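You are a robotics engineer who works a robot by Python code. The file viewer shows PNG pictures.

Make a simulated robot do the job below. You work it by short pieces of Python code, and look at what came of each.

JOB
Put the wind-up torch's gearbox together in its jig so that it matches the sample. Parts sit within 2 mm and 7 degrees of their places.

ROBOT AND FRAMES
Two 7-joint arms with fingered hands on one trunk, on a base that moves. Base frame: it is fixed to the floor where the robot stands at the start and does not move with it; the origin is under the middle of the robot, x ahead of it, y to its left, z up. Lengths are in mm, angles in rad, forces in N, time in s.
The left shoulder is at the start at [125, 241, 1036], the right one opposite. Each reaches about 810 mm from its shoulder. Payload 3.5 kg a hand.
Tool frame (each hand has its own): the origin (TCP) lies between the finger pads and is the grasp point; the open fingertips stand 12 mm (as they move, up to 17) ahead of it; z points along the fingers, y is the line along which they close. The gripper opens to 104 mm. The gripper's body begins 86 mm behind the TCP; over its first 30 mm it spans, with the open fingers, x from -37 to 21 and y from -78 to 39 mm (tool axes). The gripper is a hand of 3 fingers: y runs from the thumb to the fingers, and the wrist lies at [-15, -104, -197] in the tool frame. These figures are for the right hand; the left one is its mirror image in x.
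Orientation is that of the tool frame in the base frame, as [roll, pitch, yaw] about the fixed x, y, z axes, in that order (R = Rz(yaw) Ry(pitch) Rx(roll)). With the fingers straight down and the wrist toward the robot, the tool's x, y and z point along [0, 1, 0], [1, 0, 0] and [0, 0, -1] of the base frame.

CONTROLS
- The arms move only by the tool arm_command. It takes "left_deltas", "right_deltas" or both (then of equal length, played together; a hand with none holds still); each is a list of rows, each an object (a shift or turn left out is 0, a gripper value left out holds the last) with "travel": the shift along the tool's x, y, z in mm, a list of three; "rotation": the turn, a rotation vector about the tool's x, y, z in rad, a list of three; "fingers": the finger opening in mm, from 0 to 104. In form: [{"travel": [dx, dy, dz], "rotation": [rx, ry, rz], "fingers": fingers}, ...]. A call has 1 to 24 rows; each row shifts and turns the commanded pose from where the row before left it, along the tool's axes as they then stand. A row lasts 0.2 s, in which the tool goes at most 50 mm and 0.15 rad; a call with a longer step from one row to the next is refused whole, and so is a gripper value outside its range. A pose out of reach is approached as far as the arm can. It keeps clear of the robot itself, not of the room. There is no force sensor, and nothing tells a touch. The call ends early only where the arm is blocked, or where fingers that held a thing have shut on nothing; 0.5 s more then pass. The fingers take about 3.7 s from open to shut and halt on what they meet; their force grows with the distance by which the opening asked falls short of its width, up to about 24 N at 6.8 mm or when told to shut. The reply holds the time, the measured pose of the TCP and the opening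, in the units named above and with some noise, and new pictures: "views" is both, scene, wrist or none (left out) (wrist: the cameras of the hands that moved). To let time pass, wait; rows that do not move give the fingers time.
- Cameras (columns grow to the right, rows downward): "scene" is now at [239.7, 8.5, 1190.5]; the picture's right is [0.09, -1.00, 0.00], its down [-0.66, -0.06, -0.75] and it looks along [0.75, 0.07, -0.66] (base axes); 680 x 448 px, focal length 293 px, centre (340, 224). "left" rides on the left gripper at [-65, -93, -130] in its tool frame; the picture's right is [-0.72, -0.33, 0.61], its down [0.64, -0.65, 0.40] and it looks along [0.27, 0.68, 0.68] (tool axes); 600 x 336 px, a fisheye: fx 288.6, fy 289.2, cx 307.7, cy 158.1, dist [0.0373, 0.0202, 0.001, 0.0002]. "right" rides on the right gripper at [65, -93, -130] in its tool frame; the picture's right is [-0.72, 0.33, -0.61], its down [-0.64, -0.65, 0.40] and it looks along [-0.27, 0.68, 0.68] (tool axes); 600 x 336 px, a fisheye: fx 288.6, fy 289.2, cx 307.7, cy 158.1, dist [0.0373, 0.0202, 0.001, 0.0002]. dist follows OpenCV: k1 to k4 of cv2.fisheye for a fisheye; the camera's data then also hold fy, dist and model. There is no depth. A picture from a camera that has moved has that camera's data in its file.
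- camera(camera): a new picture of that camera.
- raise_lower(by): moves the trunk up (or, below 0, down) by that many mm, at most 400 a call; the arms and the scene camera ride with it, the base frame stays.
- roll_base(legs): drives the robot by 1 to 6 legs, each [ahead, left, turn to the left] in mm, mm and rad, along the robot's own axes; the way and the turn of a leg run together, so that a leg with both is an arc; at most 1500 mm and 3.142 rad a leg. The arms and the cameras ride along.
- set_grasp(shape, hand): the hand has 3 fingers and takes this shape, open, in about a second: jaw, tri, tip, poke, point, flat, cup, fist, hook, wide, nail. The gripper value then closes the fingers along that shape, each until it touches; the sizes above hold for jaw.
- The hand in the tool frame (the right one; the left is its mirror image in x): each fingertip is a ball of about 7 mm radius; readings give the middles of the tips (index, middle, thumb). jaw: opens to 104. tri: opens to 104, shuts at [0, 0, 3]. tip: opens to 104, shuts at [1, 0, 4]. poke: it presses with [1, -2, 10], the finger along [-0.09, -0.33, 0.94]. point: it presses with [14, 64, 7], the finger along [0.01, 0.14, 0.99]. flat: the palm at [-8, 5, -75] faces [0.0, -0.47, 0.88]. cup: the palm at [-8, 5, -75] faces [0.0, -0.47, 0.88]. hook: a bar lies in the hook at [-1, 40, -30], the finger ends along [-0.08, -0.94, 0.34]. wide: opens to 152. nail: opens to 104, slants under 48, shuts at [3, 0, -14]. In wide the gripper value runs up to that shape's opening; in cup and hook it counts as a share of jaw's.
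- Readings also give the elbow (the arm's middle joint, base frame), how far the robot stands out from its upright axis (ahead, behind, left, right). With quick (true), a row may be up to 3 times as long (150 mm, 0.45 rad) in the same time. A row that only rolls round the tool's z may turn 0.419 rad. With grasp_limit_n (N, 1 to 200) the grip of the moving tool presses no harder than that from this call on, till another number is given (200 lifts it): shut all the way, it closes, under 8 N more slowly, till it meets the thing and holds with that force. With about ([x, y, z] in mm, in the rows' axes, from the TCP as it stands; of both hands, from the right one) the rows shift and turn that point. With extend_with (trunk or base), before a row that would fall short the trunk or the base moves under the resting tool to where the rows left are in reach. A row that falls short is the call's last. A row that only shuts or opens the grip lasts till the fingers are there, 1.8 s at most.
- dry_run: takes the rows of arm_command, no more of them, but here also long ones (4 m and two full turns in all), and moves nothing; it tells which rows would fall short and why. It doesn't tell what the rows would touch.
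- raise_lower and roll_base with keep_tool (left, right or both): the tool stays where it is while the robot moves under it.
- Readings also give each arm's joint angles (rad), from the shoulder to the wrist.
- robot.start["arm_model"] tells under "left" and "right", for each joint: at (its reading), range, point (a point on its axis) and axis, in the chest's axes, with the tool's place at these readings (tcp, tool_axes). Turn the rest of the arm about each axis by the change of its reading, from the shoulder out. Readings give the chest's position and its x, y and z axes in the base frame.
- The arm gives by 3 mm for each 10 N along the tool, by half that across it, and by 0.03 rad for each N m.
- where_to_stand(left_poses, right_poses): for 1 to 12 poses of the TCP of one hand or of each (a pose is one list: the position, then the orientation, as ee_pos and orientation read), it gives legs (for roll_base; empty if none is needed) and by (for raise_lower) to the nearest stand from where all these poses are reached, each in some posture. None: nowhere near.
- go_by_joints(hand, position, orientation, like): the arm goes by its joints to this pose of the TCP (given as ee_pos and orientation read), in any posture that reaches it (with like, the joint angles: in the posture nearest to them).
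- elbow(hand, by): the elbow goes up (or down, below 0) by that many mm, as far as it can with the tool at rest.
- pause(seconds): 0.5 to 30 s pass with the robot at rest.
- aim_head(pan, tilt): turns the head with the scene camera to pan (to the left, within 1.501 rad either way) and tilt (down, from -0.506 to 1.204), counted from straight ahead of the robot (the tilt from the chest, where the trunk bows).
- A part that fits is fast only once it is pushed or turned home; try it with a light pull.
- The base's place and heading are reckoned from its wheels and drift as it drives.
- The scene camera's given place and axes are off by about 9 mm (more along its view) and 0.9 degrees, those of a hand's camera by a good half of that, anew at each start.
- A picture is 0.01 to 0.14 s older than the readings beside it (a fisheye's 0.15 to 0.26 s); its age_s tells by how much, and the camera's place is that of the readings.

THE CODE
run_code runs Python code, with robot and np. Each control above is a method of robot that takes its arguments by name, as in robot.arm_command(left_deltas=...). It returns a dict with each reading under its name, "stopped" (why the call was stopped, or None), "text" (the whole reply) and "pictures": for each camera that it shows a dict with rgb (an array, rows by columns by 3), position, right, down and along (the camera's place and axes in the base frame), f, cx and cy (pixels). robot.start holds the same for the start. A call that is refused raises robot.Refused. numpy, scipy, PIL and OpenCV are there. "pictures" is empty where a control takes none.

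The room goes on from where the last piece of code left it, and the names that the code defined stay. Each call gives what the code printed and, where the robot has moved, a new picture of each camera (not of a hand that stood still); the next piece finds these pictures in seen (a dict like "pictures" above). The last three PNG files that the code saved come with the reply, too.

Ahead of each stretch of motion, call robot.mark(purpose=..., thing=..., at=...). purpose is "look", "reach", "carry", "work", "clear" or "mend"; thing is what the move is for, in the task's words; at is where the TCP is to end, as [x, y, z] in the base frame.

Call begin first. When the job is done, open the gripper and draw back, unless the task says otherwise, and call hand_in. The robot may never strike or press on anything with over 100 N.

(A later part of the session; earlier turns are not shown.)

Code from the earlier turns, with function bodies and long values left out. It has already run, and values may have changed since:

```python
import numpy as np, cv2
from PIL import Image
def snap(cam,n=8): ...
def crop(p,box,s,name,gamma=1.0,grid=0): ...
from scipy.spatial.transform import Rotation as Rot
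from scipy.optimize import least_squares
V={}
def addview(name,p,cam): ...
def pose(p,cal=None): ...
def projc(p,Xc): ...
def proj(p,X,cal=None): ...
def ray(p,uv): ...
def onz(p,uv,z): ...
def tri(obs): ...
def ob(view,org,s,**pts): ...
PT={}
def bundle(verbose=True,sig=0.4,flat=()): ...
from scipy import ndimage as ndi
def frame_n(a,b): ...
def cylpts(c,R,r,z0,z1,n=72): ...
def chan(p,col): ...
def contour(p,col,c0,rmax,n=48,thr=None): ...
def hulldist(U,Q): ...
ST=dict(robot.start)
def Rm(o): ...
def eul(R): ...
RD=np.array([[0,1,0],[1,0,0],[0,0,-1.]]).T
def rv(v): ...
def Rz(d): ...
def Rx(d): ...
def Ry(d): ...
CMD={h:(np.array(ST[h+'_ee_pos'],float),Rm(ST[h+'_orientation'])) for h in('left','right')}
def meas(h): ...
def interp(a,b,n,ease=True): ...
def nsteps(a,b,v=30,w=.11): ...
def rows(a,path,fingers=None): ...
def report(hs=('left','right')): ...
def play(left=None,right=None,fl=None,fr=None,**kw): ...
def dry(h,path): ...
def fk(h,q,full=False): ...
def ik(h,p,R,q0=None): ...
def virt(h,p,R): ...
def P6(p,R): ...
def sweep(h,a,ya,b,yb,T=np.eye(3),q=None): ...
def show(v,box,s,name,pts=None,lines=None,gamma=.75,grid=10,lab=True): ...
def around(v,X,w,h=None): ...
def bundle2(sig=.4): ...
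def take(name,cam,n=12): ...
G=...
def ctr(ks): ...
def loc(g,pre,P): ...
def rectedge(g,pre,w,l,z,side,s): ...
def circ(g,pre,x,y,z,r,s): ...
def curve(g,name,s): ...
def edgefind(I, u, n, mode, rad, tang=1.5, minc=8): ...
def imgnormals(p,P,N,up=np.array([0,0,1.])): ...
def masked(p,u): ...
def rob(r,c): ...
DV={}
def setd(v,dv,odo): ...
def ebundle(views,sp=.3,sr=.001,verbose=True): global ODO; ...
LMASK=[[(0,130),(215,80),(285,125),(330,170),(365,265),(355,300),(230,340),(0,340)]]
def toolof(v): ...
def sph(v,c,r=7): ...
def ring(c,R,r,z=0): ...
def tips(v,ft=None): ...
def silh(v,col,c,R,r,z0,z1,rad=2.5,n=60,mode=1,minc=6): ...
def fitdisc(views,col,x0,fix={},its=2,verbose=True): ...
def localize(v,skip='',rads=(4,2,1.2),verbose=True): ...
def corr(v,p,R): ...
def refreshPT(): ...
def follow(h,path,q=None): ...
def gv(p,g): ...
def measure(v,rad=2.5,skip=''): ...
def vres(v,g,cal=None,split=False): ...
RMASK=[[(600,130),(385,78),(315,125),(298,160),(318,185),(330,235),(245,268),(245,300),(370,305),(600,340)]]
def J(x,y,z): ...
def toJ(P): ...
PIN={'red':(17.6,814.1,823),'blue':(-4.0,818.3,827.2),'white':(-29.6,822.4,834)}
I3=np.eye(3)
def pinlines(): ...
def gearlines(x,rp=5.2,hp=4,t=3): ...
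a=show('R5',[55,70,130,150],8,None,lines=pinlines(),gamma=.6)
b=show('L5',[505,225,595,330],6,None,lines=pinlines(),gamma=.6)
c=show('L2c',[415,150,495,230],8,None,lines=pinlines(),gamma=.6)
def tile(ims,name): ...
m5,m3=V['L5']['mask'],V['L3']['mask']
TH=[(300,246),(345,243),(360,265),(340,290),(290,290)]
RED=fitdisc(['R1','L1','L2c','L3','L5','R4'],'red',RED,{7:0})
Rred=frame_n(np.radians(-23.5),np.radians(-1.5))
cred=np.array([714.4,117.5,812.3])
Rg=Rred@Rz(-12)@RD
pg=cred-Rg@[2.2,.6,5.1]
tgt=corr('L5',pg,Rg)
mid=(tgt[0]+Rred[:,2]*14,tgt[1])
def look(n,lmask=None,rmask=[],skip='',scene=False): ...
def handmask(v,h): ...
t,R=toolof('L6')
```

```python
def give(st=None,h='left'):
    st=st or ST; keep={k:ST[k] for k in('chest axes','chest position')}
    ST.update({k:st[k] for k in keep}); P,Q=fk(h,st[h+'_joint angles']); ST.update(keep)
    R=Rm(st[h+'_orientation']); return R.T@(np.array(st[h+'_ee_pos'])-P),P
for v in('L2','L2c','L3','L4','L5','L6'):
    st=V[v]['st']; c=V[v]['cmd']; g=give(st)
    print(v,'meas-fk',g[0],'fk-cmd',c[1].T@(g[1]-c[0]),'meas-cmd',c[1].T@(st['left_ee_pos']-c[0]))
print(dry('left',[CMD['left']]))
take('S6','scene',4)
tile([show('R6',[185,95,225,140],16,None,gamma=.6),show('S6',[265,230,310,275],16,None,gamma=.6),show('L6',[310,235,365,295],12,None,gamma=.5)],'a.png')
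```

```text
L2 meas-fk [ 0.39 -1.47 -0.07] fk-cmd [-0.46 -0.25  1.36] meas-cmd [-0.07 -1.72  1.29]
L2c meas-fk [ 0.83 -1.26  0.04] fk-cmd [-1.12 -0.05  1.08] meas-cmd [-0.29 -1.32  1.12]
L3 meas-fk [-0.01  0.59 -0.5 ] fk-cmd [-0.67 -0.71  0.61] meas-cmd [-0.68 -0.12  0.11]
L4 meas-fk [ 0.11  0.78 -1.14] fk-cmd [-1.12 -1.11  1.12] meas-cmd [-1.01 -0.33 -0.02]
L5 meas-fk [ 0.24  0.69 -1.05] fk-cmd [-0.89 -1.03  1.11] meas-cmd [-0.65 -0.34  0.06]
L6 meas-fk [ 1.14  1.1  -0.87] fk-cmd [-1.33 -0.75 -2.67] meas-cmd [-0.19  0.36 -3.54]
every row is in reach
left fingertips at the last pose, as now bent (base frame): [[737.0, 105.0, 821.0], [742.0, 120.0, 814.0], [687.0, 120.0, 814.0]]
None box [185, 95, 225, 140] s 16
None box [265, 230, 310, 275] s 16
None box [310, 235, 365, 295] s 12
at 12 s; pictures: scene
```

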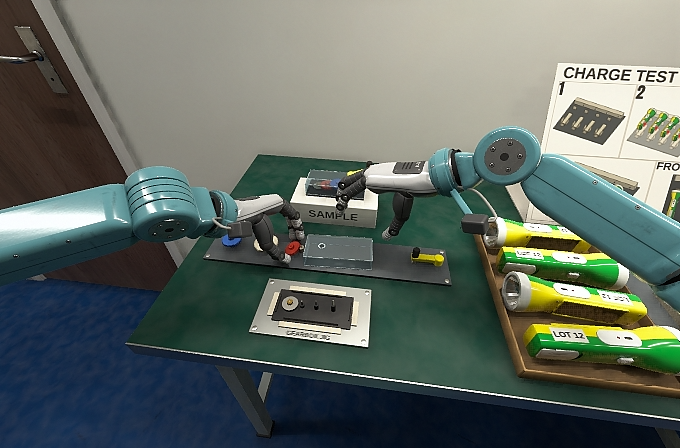

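View /workdir/runs/start0/a.png

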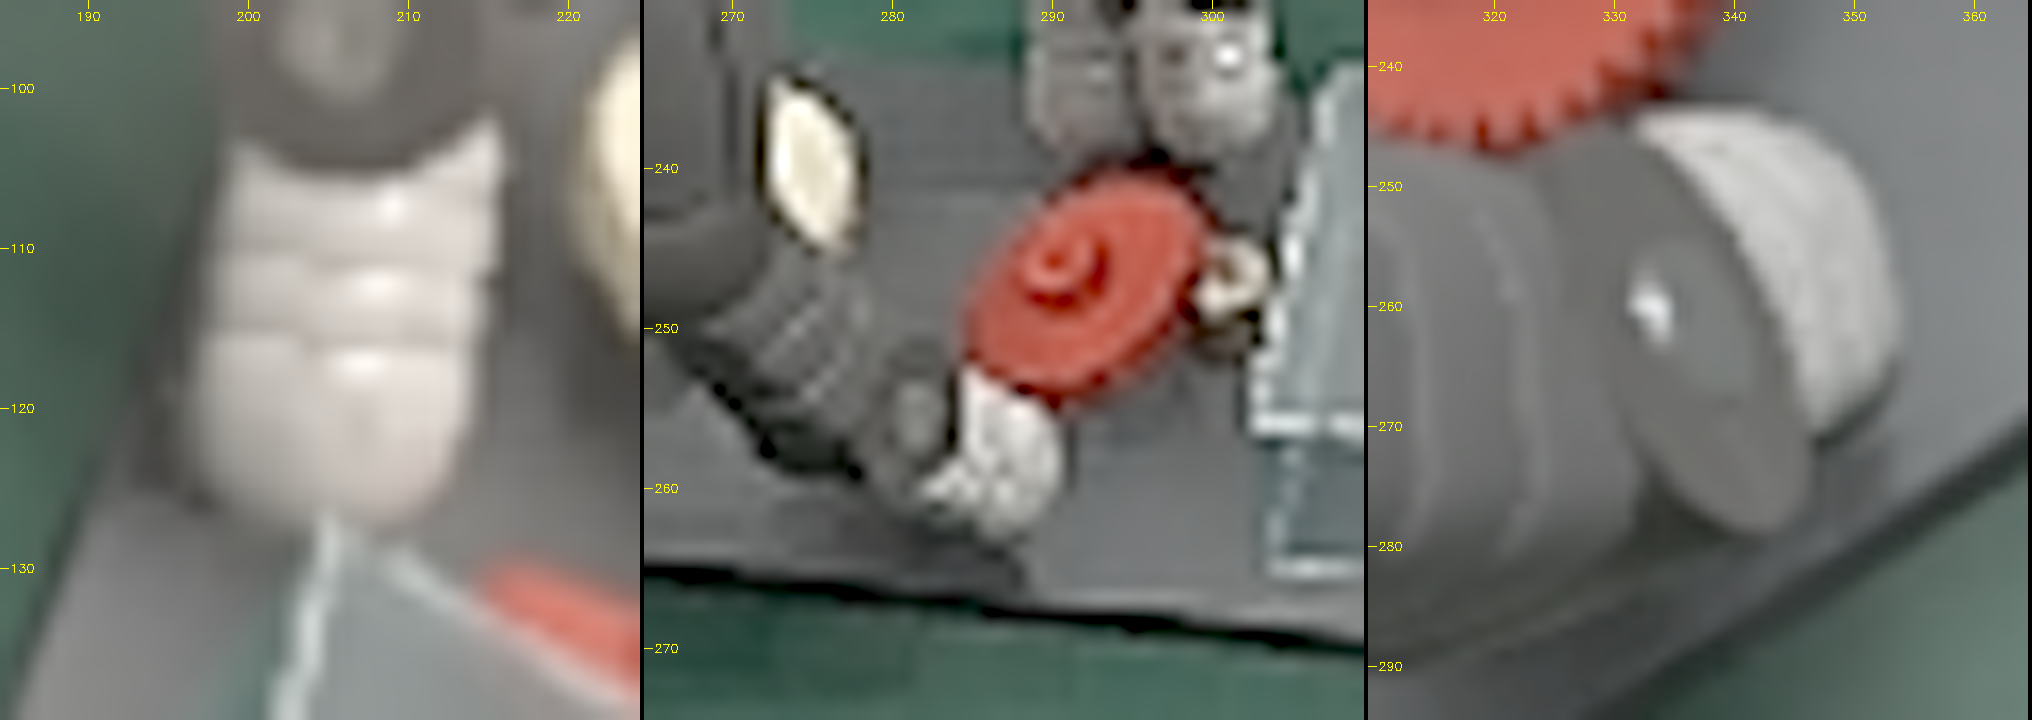

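```python
def report(hs=('left','right')):
    for h in hs:
        p,R=meas(h); P,Q=fk(h,ST[h+'_joint angles'])
        print(h,'cmd',CMD[h][0],'meas-cmd',p-CMD[h][0],'fk-cmd',P-CMD[h][0],np.degrees(Rot.from_matrix(Q@CMD[h][1].T).as_rotvec()),'w',ST[h+'_gripper_width'],ST[h+'_fingertips'],'q',ST[h+'_joint angles'])
    print('t',ST['t'],'stopped',ST['stopped'],'chest',ST['chest position'])
def sh(h,d,R=None): return (CMD[h][0]+np.array(d,float),CMD[h][1] if R is None else R)
tgt=sh('left',Rred[:,2]*3.5)
robot.mark(purpose='reach',thing='red gear',at=[float(x) for x in tgt[0]])
r=play(left=[tgt]*4,fl=[None,0,None,None],grasp_limit_n=5)
look(7,rmask=[[(203,125),(262,150),(265,300),(240,300)]])
tile([show(v,around(v,cred,w),s,None,lines=gearlines(RED)+[sph(v,c) for c in tips('L7')]) for v,w,s in(('L7',60,7),('R7',42,10))],'a.png')
t,R=toolof('L7'); print('gear in tool',R.T@(cred-t),tips('L7'))
```

```text
left cmd [713.29 118.61 821.75] meas-cmd [ 0.51 -0.51  0.55] fk-cmd [-0.79 -1.48  0.02] [ 0.06 -0.15 -0.24] w 17.6 [[-5.9, 13.6, 3.8], [11.2, 15.3, 3.0], [0.0, -15.4, 1.4]] q [1.576, 0.881, -1.372, 1.932, 0.981, -0.846, 1.094]
t 13.8 stopped None chest [215.8, -1.3, 1042.0]
L7 [604.5 130.8 954.3] in tool [ -64.52  -93.81 -128.72] [-0.29 -0.23 -0.09] in cmd [ -64.18  -93.58 -129.14]
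R7 [ 625.2 -112.6  966.8] in tool [  65.95  -92.68 -129.22] [-0.02 -0.06  0.04] in cmd [  67.35  -92.86 -130.42]
L7 d [ 0.49 -0.58 -0.23] [ 0.09 -0.06 -0.01] mad 0.08 {'jF': (23, -0.08), 'jR': (4, -0.06), 'bF': (14, 0.1), 'bR': (3, 0.07), 'tN': (29, 0.06), 'tF': (11, 0.08), 'tR': (4, 0.1), 'sN': (14, 0.09), 'cN': (16, 0.03), 'cF': (14, 0.4), 'cL': (8, 0.04), 'cR': (8, -0.07), 'h': (10, -0.06)}
   tool [713.5  118.92 821.78] minus cmd [0.21 0.31 0.02] [ 0.15 -0.05 -0.05]
R7 d [-0.2   0.11 -0.54] [-0.    0.03 -0.06] mad 0.07 {'jN': (17, -0.05), 'jF': (24, -0.02), 'jL': (14, 0.04), 'bN': (15, 0.01), 'tN': (35, -0.04), 'tF': (4, 0.02), 'cN': (15, 0.12), 'cR': (5, 0.03), 'm': (20, -0.02)}
   tool [728.08  -7.48 877.77] minus cmd [-1.92  0.52  1.77] [ 0.28 -0.   -0.19]
None box [260, 162, 380, 282] s 7
None box [186, 97, 270, 181] s 10
gear in tool [2.56 0.09 9.28] [[725.56 109.5  822.09]
 [730.97 124.83 816.45]
 [698.52 121.32 818.77]]
at 14 s; pictures: scene, left, a.png
```

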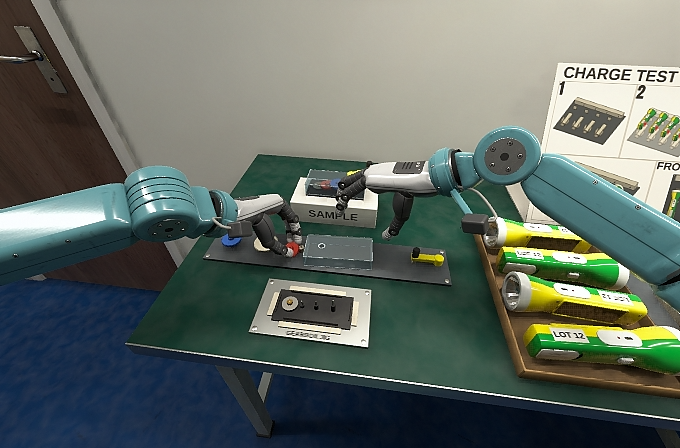

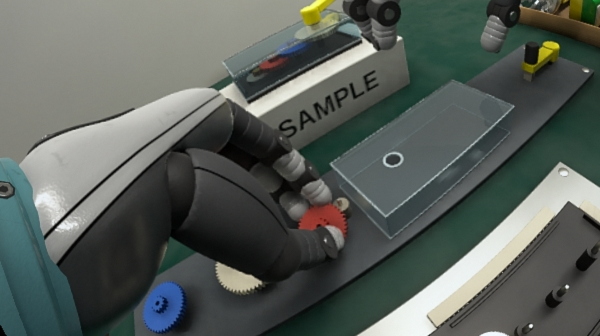

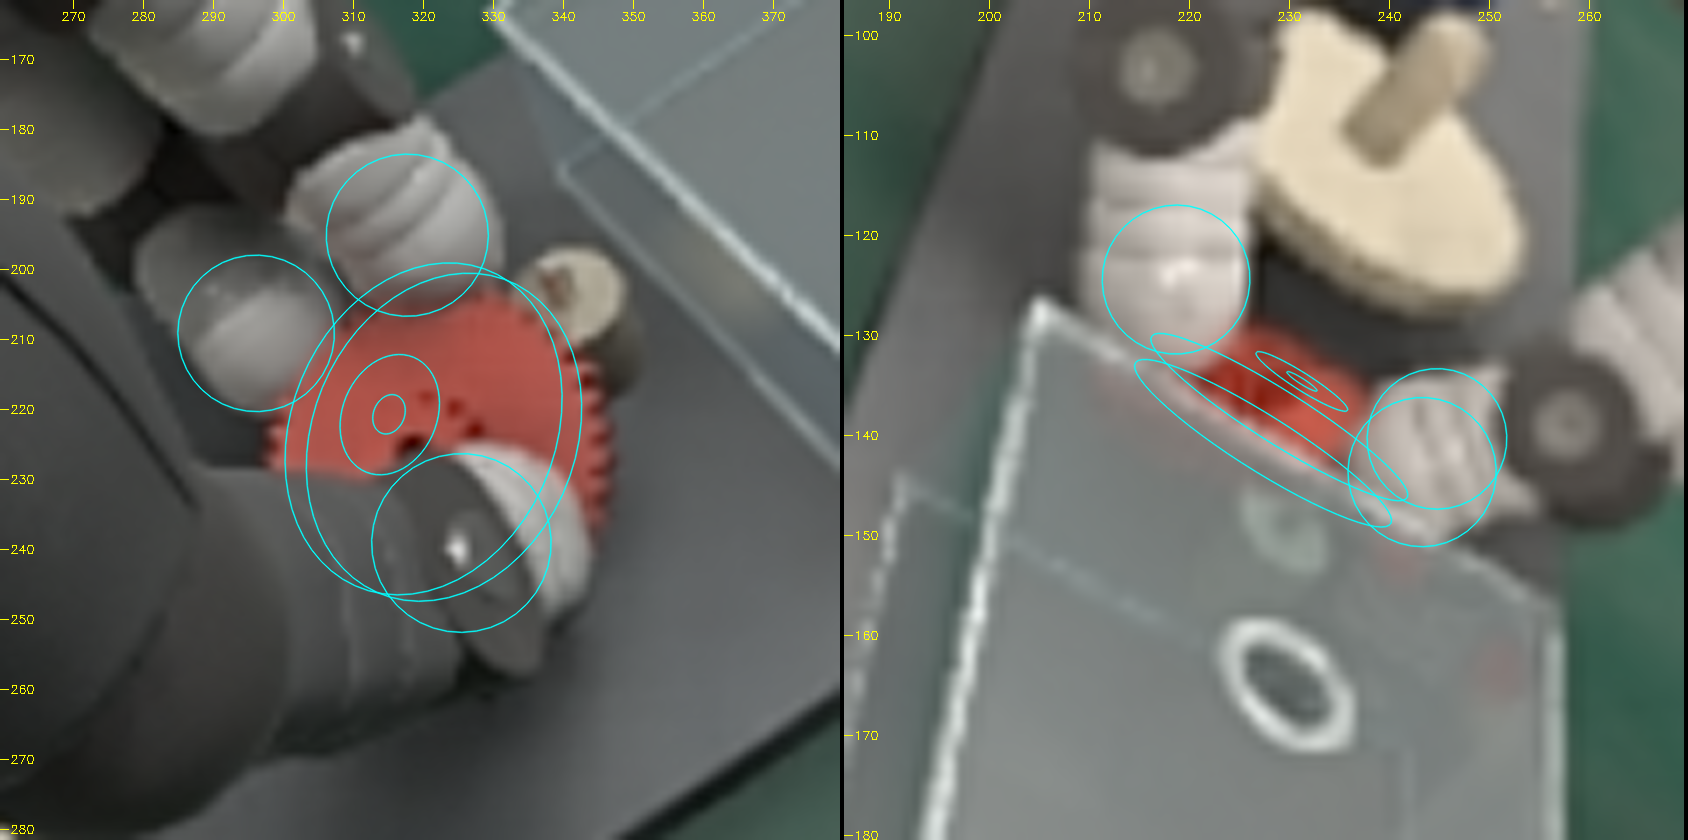

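```python
print(dry('left',[CMD['left']]))
look(8,rmask=[[(203,125),(262,150),(265,300),(240,300)]],scene=True)
tile([show(v,around(v,cred,w),s,None) for v,w,s in(('L8',50,6),('R8',30,10),('S8',20,15))],'a8.png')
```

```text
every row is in reach
left fingertips at the last pose, as now bent (base frame): [[726.0, 109.0, 822.0], [730.0, 125.0, 817.0], [699.0, 121.0, 819.0]]
L8 [604.5 130.8 954.3] in tool [ -64.52  -93.81 -128.72] [-0.29 -0.23 -0.09] in cmd [ -64.18  -93.58 -129.14]
R8 [ 625.2 -112.6  966.8] in tool [  65.95  -92.68 -129.22] [-0.02 -0.06  0.04] in cmd [  67.35  -92.86 -130.42]
L8 d [ 0.48 -0.58 -0.23] [ 0.09 -0.06 -0.01] mad 0.08 {'jF': (23, -0.08), 'jR': (4, -0.06), 'bF': (14, 0.1), 'bR': (3, 0.07), 'tN': (29, 0.06), 'tF': (11, 0.07), 'tR': (4, 0.09), 'sN': (14, 0.1), 'cN': (16, 0.03), 'cF': (14, 0.39), 'cL': (8, 0.04), 'cR': (8, -0.08), 'h': (10, -0.06)}
   tool [713.5  118.92 821.78] minus cmd [0.21 0.31 0.03] [ 0.15 -0.05 -0.05]
R8 d [-0.2   0.12 -0.53] [-0.    0.03 -0.06] mad 0.06 {'jN': (17, -0.05), 'jF': (24, -0.02), 'jL': (14, 0.04), 'bN': (15, 0.02), 'tN': (35, -0.04), 'tF': (4, 0.02), 'cN': (15, 0.12), 'cR': (5, 0.03), 'm': (20, -0.02)}
   tool [728.08  -7.48 877.77] minus cmd [-1.92  0.52  1.77] [ 0.28 -0.   -0.19]
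None box [270, 172, 370, 272] s 6
None box [198, 109, 258, 169] s 10
None box [271, 227, 311, 267] s 15
at 14 s; pictures: scene, a8.png
```

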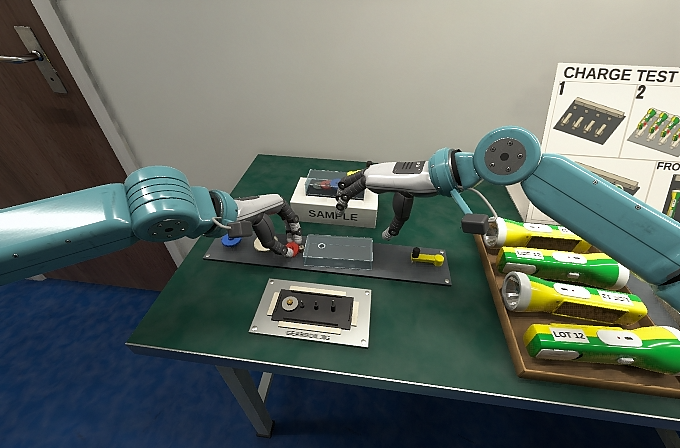

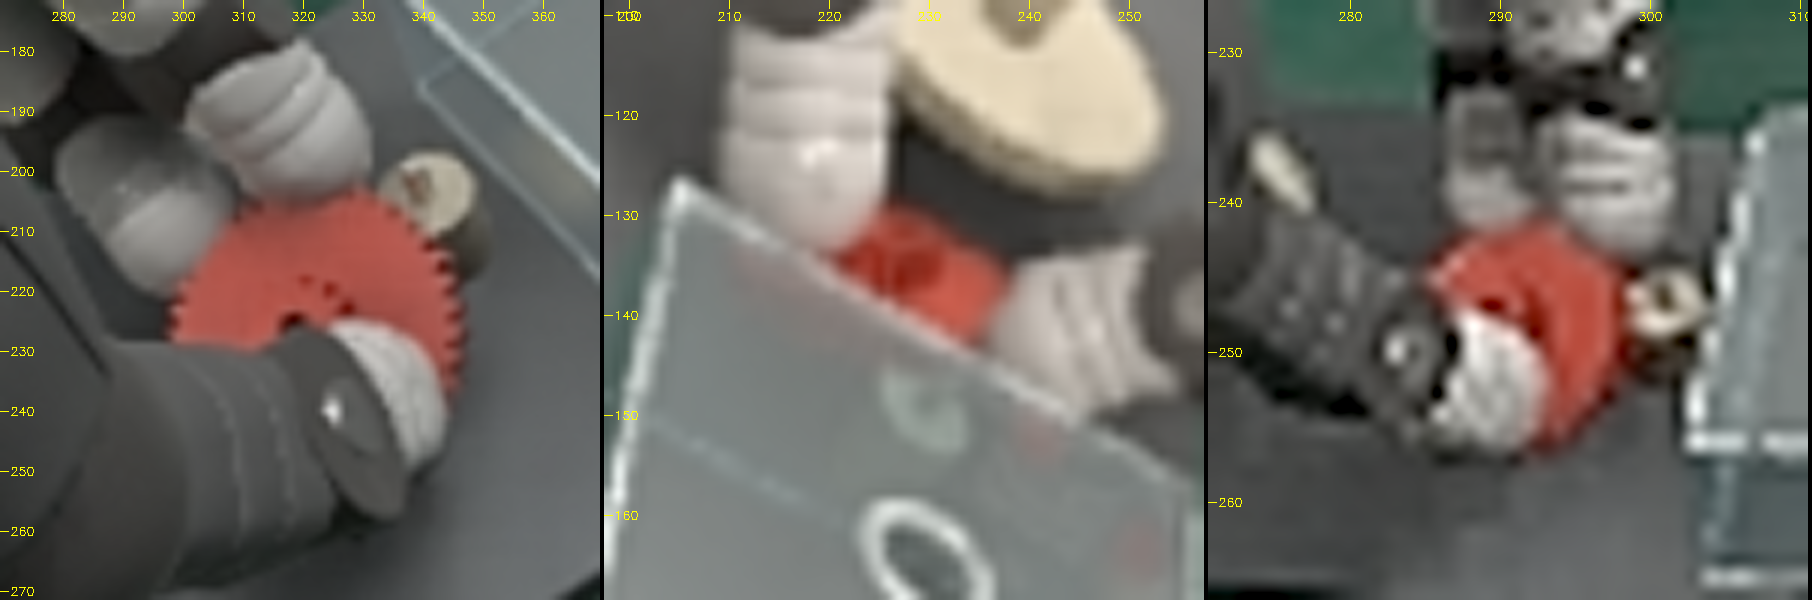

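```python
Q={'L8':np.array([(298,227),(298.5,221),(302,216),(306,210),(310,206.5),(327,203),(332,204.5),(337,208),(341,212),(344.5,217),(346.5,223),(346.7,229),(345.5,235),(343.5,239)]),
   'S8':np.array([(285.3,245),(287,242.5),(293,241),(298.3,246),(298.6,250),(297,253.5),(293.5,256.5)]),
   'R8':np.array([(226.5,129),(230,130.5),(234,132.6),(237.5,135.3)])}
H={'L8':(318.3,225),'S8':(289.8,247)}
def f(x):
    R=frame_n(*x[3:5]); P=cylpts(x[:3],R,14.8,-1.5,1.5,120)
    return np.concatenate([hulldist(proj(V[v],P),Q[v]) for v in Q]+[2*(proj(V[v],x[:3]+R[:,2]*5.5)[0]-H[v]) for v in H])
s=least_squares(f,[712,118,811,-.35,-.25]); X=np.r_[s.x,14.6,3,0]; print(X,np.degrees(X[3:5]),np.std(s.fun))
Rq=frame_n(*X[3:5]); T=(tips('L8')-X[:3])@Rq; print('tips in gear frame',T,np.hypot(T[:,0],T[:,1]),'low',cylpts(X[:3],Rq,14.8,-1.5,1.5)[:,2].min())
tile([show(v,around(v,cred,w),s,None,lines=gearlines(X)) for v,w,s in(('L8',50,6),('R8',30,10),('S8',20,15))],'a8.png')
```

```text
[711.   118.65 812.68  -0.19  -0.23  14.6    3.     0.  ] [-11.05 -13.32] 0.34406027313399584
tips in gear frame [[ 16.12 -10.44   3.91]
 [ 20.44   5.79   0.2 ]
 [-10.69   1.19   9.18]] [19.21 21.24 10.75] low 806.8450413370716
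None box [270, 172, 370, 272] s 6
None box [198, 109, 258, 169] s 10
None box [271, 227, 311, 267] s 15
at 14 s; pictures: a8.png
```

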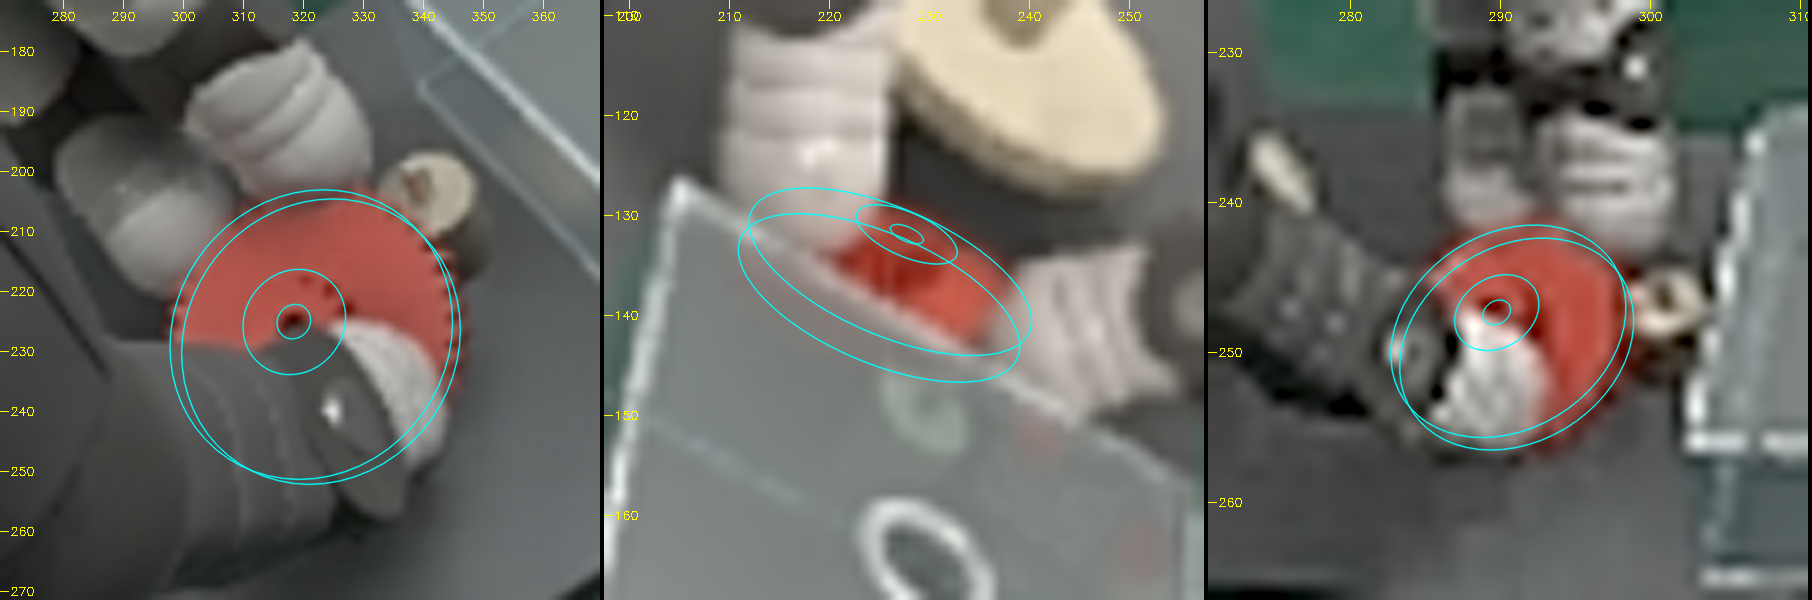

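```python
t8,R8=toolof('L8'); gin=(R8.T@(X[:3]-t8),R8.T@Rq)
robot.mark(purpose='carry',thing='red gear',at=[600,79,825])
path=[sh('left',[0,.15*z,z]) for z in(2,6,13,21,29,34,34)]
r=play(left=path)
look(9,rmask=[[(203,125),(262,150),(265,300),(240,300)]],scene=True)
def xfrom(c,R,r=14.6,t=3):
    n=R[:,2]; a=np.cross([0,0,1],n); s=np.linalg.norm(a); a=a/max(s,1e-9)*np.arctan2(s,n[2]); return np.r_[c,a[:2],r,t,0]
t,R=toolof('L9'); X=xfrom(t+R@gin[0],R@gin[1]); print(X)
tile([show(v,around(v,X[:3],w),s,None,lines=gearlines(X)) for v,w,s in(('L9',50,6),('R9',30,10),('S9',20,15))],'a9.png')
```

```text
left cmd [713.29 123.71 855.75] meas-cmd [0.01 0.29 2.45] fk-cmd [ 0.19 -0.41  1.31] [ 0.08 -0.24 -0.29] w 14.0 [[-5.2, 13.6, 4.5], [11.5, 14.3, 3.9], [-1.2, -15.3, 2.6]] q [1.653, 0.902, -1.36, 1.948, 1.073, -0.89, 1.066]
t 15.4 stopped None chest [217.0, -0.7, 1043.6]
L9 [605.6 135.7 988.8] in tool [ -64.07  -92.07 -127.32] [-0.22 -0.14 -0.05] in cmd [ -64.31  -92.42 -129.49]
R9 [ 625.4 -112.6  966.4] in tool [  65.67  -93.99 -129.06] [-0.03 -0.08  0.05] in cmd [  67.16  -92.94 -130.03]
L9 d [-1.23 -0.09 -1.36] [0.03 0.06 0.02] mad 0.07 {'jF': (22, -0.05), 'jR': (6, -0.03), 'bF': (14, 0.08), 'bR': (4, 0.26), 'tN': (34, 0.05), 'tF': (7, 0.11), 'tR': (7, 0.02), 'sN': (12, 0.07), 'cN': (16, 0.04), 'cF': (11, 0.4), 'cL': (8, 0.04), 'cR': (7, -0.07), 'h': (10, 0.03)}
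   tool [712.87 124.43 855.13] minus cmd [-0.43  0.72 -0.62] [ 0.19 -0.05 -0.04]
R9 d [-0.64 -0.18  0.07] [ 0.04 -0.07 -0.05] mad 0.07 {'jN': (17, -0.05), 'jF': (24, -0.03), 'jL': (14, 0.11), 'bN': (15, 0.01), 'tN': (35, -0.02), 'tF': (8, -0.15), 'tL': (4, -0.38), 'cN': (15, 0.12), 'cR': (5, 0.1), 'm': (20, -0.03)}
   tool [727.94  -7.72 878.17] minus cmd [-2.06  0.28  2.17] [ 0.31 -0.08 -0.18]
[710.36 124.17 846.03  -0.19  -0.23  14.6    3.     0.  ]
None box [271, 177, 371, 277] s 6
None box [215, 80, 275, 140] s 10
None box [265, 215, 305, 255] s 15
at 15 s; pictures: scene, left, a9.png
```

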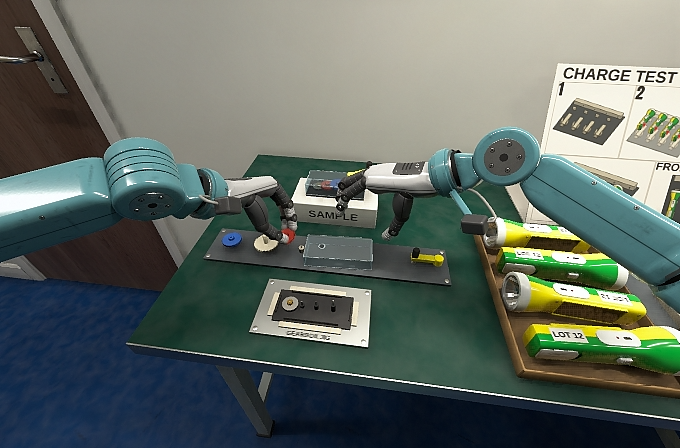

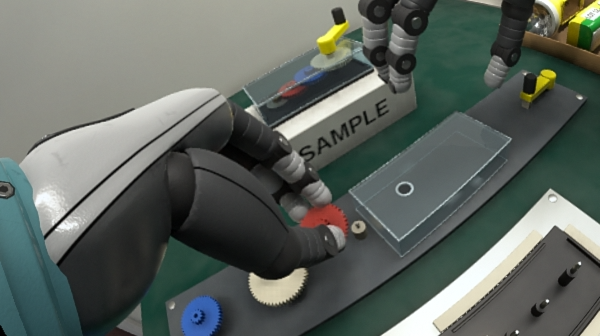

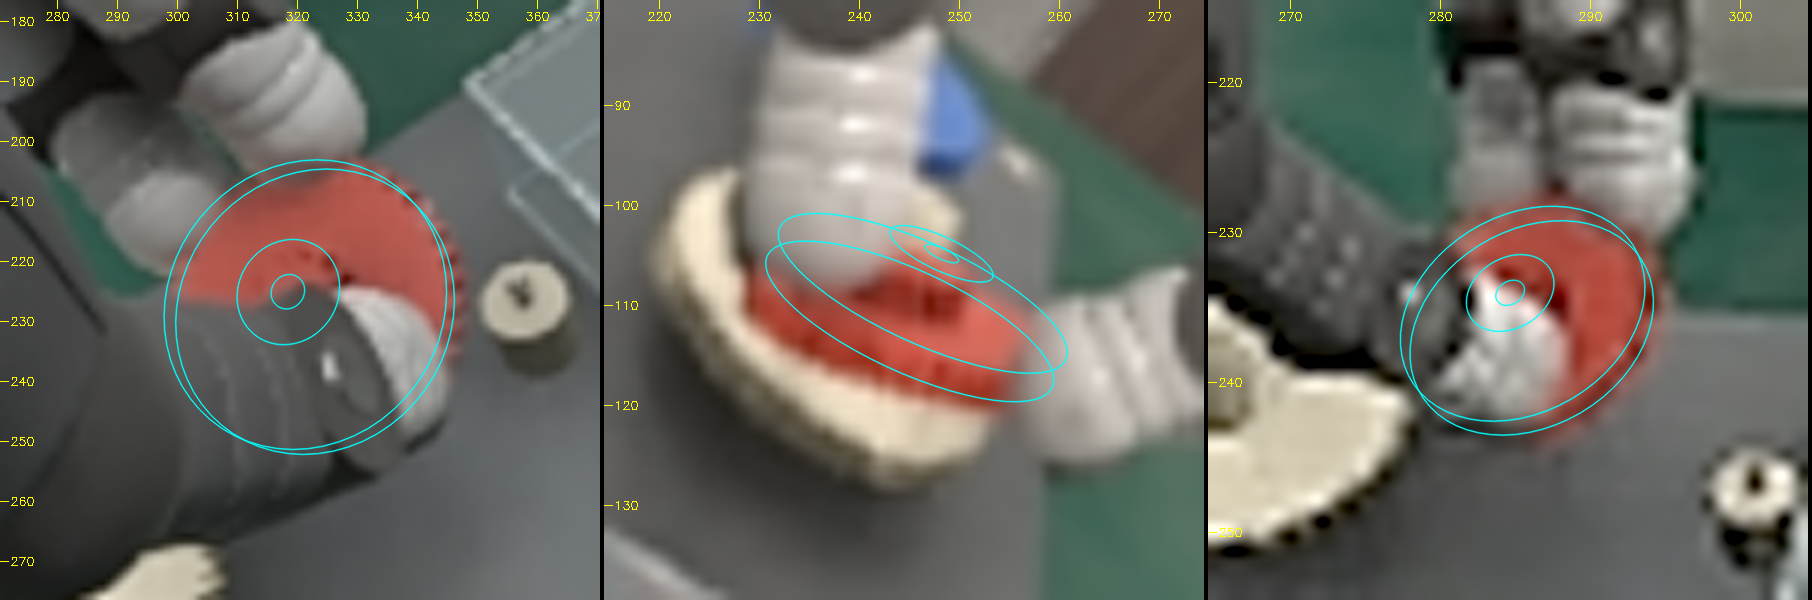

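```python
def bpts(v,col,c,rmax,sectors,n=120):
    # boundary of the coloured blob at half height, in the given sectors (deg, image angle, y down)
    p=V[v]; I=chan(p,col); u=proj(p,c)[0]; rr=np.arange(0,rmax,.1); out=[]
    for t in np.linspace(0,360,n,endpoint=False):
        if not any((t-a)%360<=(b-a)%360 for a,b in sectors): continue
        d=np.array([np.cos(np.radians(t)),np.sin(np.radians(t))]); q=u+rr[:,None]*d
        val=ndi.map_coordinates(I,[q[:,1],q[:,0]],order=1,mode='nearest')
        i=np.where(val>.55*val.max())[0][-1]
        if i>len(rr)-30 or i<25 or val.max()<35: continue
        hi=val[max(0,i-30):i-18].mean(); lo=val[i+22:i+32].mean(); k=np.where(val[:i+22]>(hi+lo)/2)[0][-1]; out.append(q[k])
    return np.array(out)
def fitQ(Q,x0,r,t,H={},hh=5.5,free_r=False):
    def f(x):
        R=frame_n(*x[3:5]); P=cylpts(x[:3],R,x[5] if free_r else r,-t/2,t/2,180)
        return np.concatenate([hulldist(proj(V[v],P),Q[v]) for v in Q]+[3*(proj(V[v],x[:3]+R[:,2]*hh)[0]-H[v]) for v in H])
    n=6 if free_r else 5
    s=least_squares(f,np.r_[x0[:5],r][:n],loss='soft_l1',f_scale=.3,x_scale=[1,1,1,.05,.05,1][:n]); X=np.r_[s.x[:5],s.x[5] if free_r else r,t,0]
    print('fit',X[:3],'r',X[5].round(2),'tilt',np.degrees(X[3:5]),'rms',np.std(s.fun).round(2),'sd',np.sqrt(np.diag(np.linalg.inv(s.jac.T@s.jac)))*np.std(s.fun)*np.array([1,1,1,57,57,1])[:n]); return X
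def showQ(v,X,w,s,Q,extra=[],**k):
    box=around(v,X[:3],w); box=[max(0,b) for b in box]; a=show(v,box,s,None,lines=gearlines(X,t=X[6],**k)+extra)
    for q in Q.get(v,[]): cv2.circle(a,tuple(int(round(z)) for z in (q-box[:2]+.5)*s-.5),2,(0,255,0),-1)
    return a
Q={'L9':bpts('L9','red',X[:3],36,[(195,240),(280,20)]),'R9':bpts('R9','red',X[:3]-[0,0,3],26,[(50,195),(310,345)]),'S9':bpts('S9','red',X[:3],16,[(240,270),(310,75)],40)}
X=fitQ(Q,X,14.8,3.4)
tile([showQ(v,X,w,s,Q) for v,w,s in(('L9',40,7),('R9',28,10),('S9',16,16))],'a9.png')
```

```text
fit [710.38 123.74 843.86] r 14.8 tilt [-13.99 -20.  ] rms 0.63 sd [0.24 0.13 0.2  0.97 1.28]
None box [283, 188, 363, 268] s 7
None box [216, 83, 272, 139] s 10
None box [270, 220, 302, 252] s 16
at 15 s; pictures: a9.png
```

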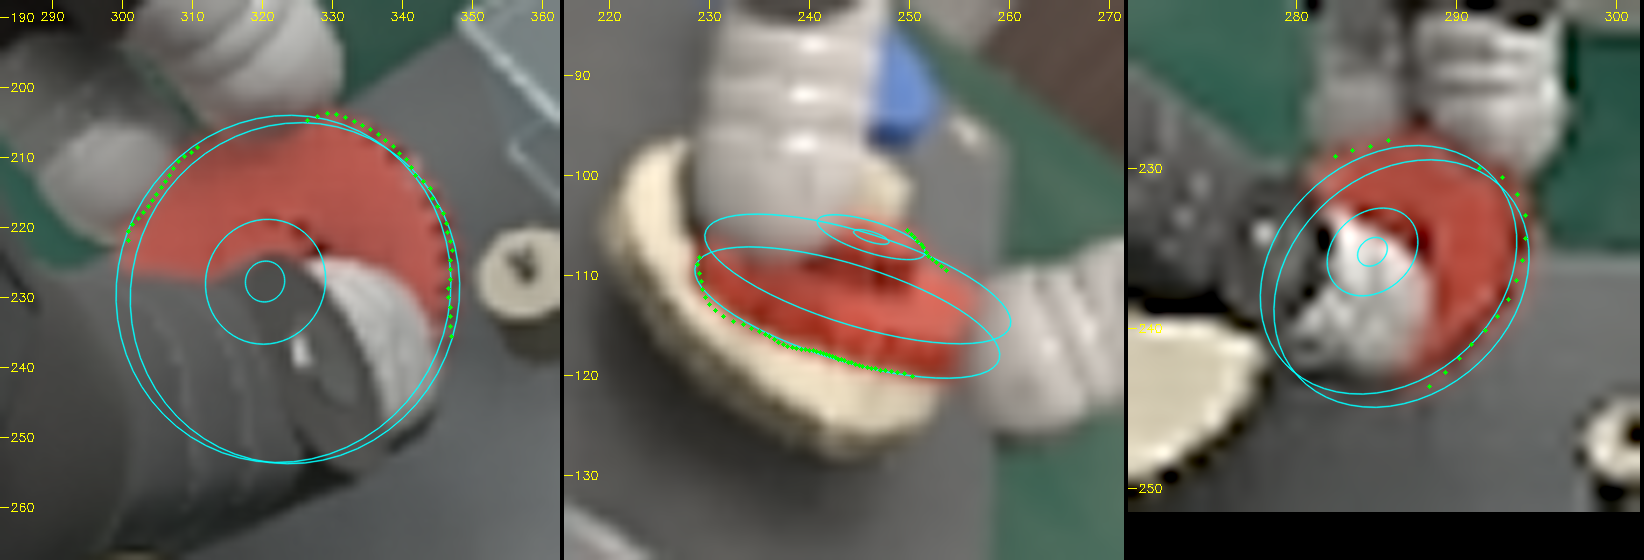

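```python
Q={'L9':bpts('L9','red',X[:3],36,[(195,235),(290,20)]),'R9':bpts('R9','red',X[:3],26,[(50,185)])}
X=fitQ(Q,X,14.6,3.4)
def inhand(v,c,Rq):
    t,R=toolof(v); return (R.T@(c-t),R.T@Rq)
gin=inhand('L9',X[:3],frame_n(*X[3:5]))
t,R=toolof('L9'); Rf=frame_n(*X[3:5]).T@R
y,zb,zt=PIN['red']; pf=J(0,y,zt+7+1.7)-Rf@gin[0]
tgt=corr('L9',pf,Rf); print(tgt)
n=8; path=interp(CMD['left'],tgt,n); path=[(p+[0,0,10*np.sin(np.pi*(i+1)/n)],R) for i,(p,R) in enumerate(path)]
o=follow('left',path); print(o[-1][0],o[-1][1],o[-1][2]); txt=dry('left',path); print(txt)
if txt.startswith('every'):
    r=play(left=path+[tgt]*3)
    look(10,scene=True)
    t,R=toolof('L10'); X=xfrom(t+R@gin[0],R@gin[1],t=3.4); print(X)
    tile([show(v,around(v,X[:3],w),s,None,lines=gearlines(X)) for v,w,s in(('L10',50,6),('R10',37,8),('S10',20,15))],'a10.png')
```

```text
fit [712.23 122.95 842.12] r 14.6 tilt [-24.06 -19.23] rms 0.36 sd [0.19 0.1  0.21 1.08 0.61]
(array([605.02,  74.4 , 843.88]), array([[ 0.15,  0.94, -0.3 ],
       [ 0.99, -0.15,  0.  ],
       [-0.04, -0.29, -0.96]]))
[ 1.86  0.57 -1.48  2.02  1.28 -1.52  1.31] 8.139359270747881e-05 [[ 236.09  172.8  1037.74]
 [ 236.07  239.8  1037.74]
 [ 312.49  288.32 1036.98]
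 [ 506.13  377.21 1037.92]
 [ 544.99  292.46 1046.35]
 [ 567.01  105.14 1062.21]
 [ 585.31  100.09 1010.59]]
every row is in reach
left fingertips at the last pose, as now bent (base frame): [[615.0, 67.0, 837.0], [619.0, 83.0, 836.0], [590.0, 76.0, 846.0]]
left cmd [605.02  74.4  843.88] meas-cmd [1.28 2.   2.92] fk-cmd [1.31 1.48 0.92] [ 0.1   0.13 -0.09] w 12.5 [[-5.2, 13.6, 4.5], [10.9, 14.5, 4.7], [0.4, -14.9, 3.1]] q [1.857, 0.567, -1.47, 2.012, 1.281, -1.525, 1.297]
t 17.6 stopped None chest [217.0, -0.7, 1043.5]
L10 [547.7  25.6 999.3] in tool [ -65.48  -92.23 -128.36] [-0.24  0.07  0.11] in cmd [ -63.52  -92.06 -131.57]
R10 [ 625.2 -112.6  966.8] in tool [  65.77  -94.05 -128.98] [-0.02 -0.06  0.03] in cmd [  67.35  -92.86 -130.42]
L10 d [-0.7   0.65 -1.84] [-0.05 -0.03 -0.  ] mad 0.08 {'jN': (23, 0.01), 'jF': (12, 0.05), 'jR': (14, 0.04), 'bF': (7, 0.04), 'bR': (7, -0.13), 'tN': (16, 0.21), 'sN': (10, 0.06), 'sL': (3, -0.1), 'cN': (11, -0.09), 'cF': (11, 0.15), 'cR': (8, 0.01), 'h': (4, -0.09)}
   tool [605.68  76.32 844.31] minus cmd [0.66 1.92 0.43] [0.12 0.22 0.06]
R10 d [-0.16  0.15 -0.67] [ 0.05  0.05 -0.11] mad 0.08 {'jN': (17, 0.02), 'jF': (21, 0.03), 'bN': (15, -0.04), 'tN': (23, -0.01), 'tF': (23, -0.09), 'cN': (16, 0.1), 'cF': (13, 0.23), 'cL': (7, -0.03), 'cR': (6, 0.14), 'm': (7, 0.12), 'h': (10, -0.04)}
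   tool [728.17  -7.46 877.69] minus cmd [-1.83  0.54  1.69] [ 0.33  0.02 -0.23]
[600.76  80.1  832.77  -0.     0.    14.6    3.4    0.  ]
None box [273, 177, 373, 277] s 6
None box [77, 39, 151, 113] s 8
None box [279, 276, 319, 316] s 15
at 18 s; pictures: scene, left, a10.png
```

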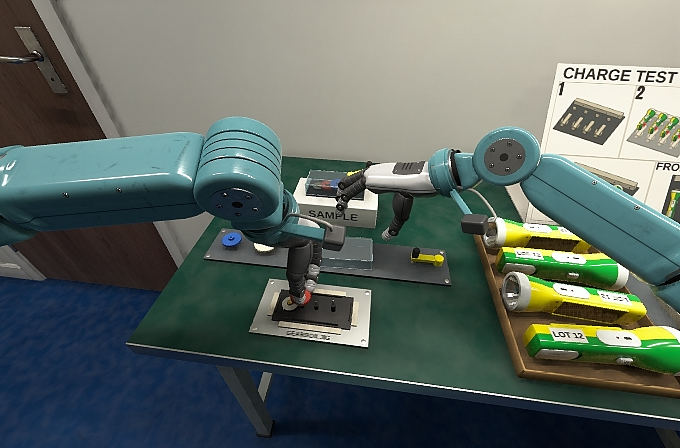

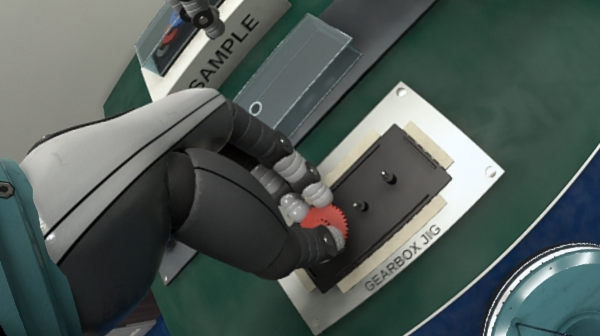

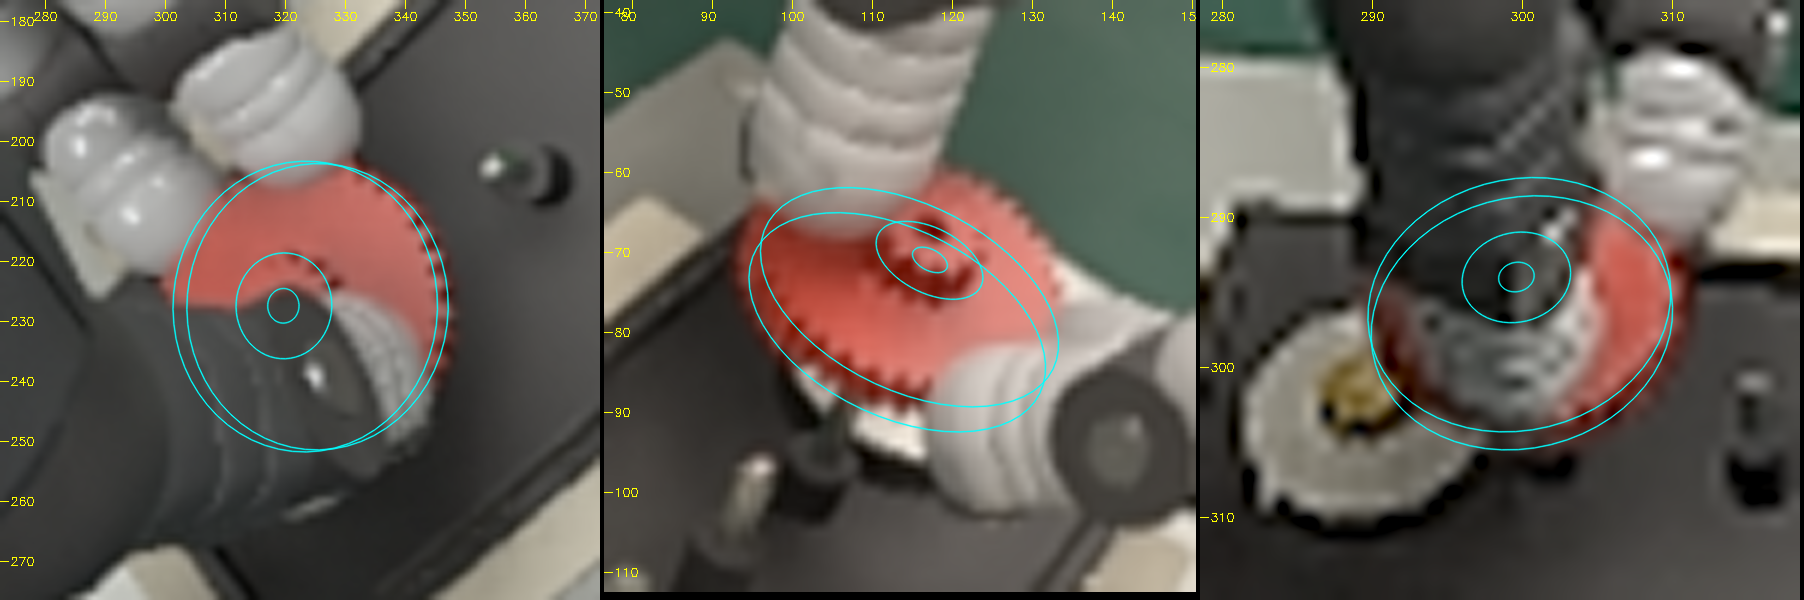

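```python
V['S10']['cov']='2';V['S10']['mask']=[[(0,110),(290,110),(350,220),(345,255),(325,285),(312,312),(285,312),(280,250),(0,250)],[(330,140),(680,140),(680,260),(420,245),(378,245),(330,220)]]
localize('S10')
Q={'L10':bpts('L10','red',X[:3],36,[(190,235),(295,20)]),'R10':bpts('R10','red',X[:3],32,[(92,205),(290,358)]),'S10':bpts('S10','red',X[:3],17,[(345,60)],40)}
X=fitQ(Q,X,14.6,3.4); X2=fitQ(Q,X,14.6,3.4,free_r=True); X3=fitQ(Q,X,14.6,2.5,free_r=True)
print(toJ(X[:3]),toJ(X2[:3]))
tile([showQ(v,X2,w,s,Q) for v,w,s in(('L10',33,10),('R10',28,12),('S10',16,16))],'a10.png')
tile([show(v,around(v,X[:3],w),s,None,gamma=1) for v,w,s in(('L10',30,14),('R10',26,16))],'b10.png')
```

```text
S10 d [-0.2  -0.09 -0.04] [ 0.01 -0.01  0.01] mad 0.1 {'jN': (24, -0.01), 'jF': (13, 0.02), 'jL': (14, -0.01), 'jR': (14, 0.03), 'bF': (9, -0.09), 'bL': (9, 0.01), 'bR': (9, -0.19), 'tN': (34, 0.04), 'tF': (8, -0.06), 'tR': (8, 0.07), 'cN': (7, -0.06), 'cR': (6, -0.25), 'm': (4, -0.05)}
fit [599.29  79.6  836.01] r 14.6 tilt [ 5.11 -0.42] rms 0.57 sd [0.13 0.21 0.2  0.49 1.28]
fit [599.45  78.84 836.39] r 14.03 tilt [ 7.19 -3.72] rms 0.51 sd [0.13 0.31 0.21 0.87 1.78 0.19]
fit [599.48  78.88 836.36] r 14.11 tilt [ 8.96 -4.1 ] rms 0.5 sd [0.13 0.3  0.2  0.9  1.77 0.19]
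[ -0.47  18.26 836.01] [ -0.28  17.51 836.39]
None box [290, 194, 356, 260] s 10
None box [86, 44, 142, 100] s 12
None box [284, 279, 316, 311] s 16
None box [293, 198, 353, 258] s 14
None box [88, 46, 140, 98] s 16
at 18 s; pictures: a10.png, b10.png
```

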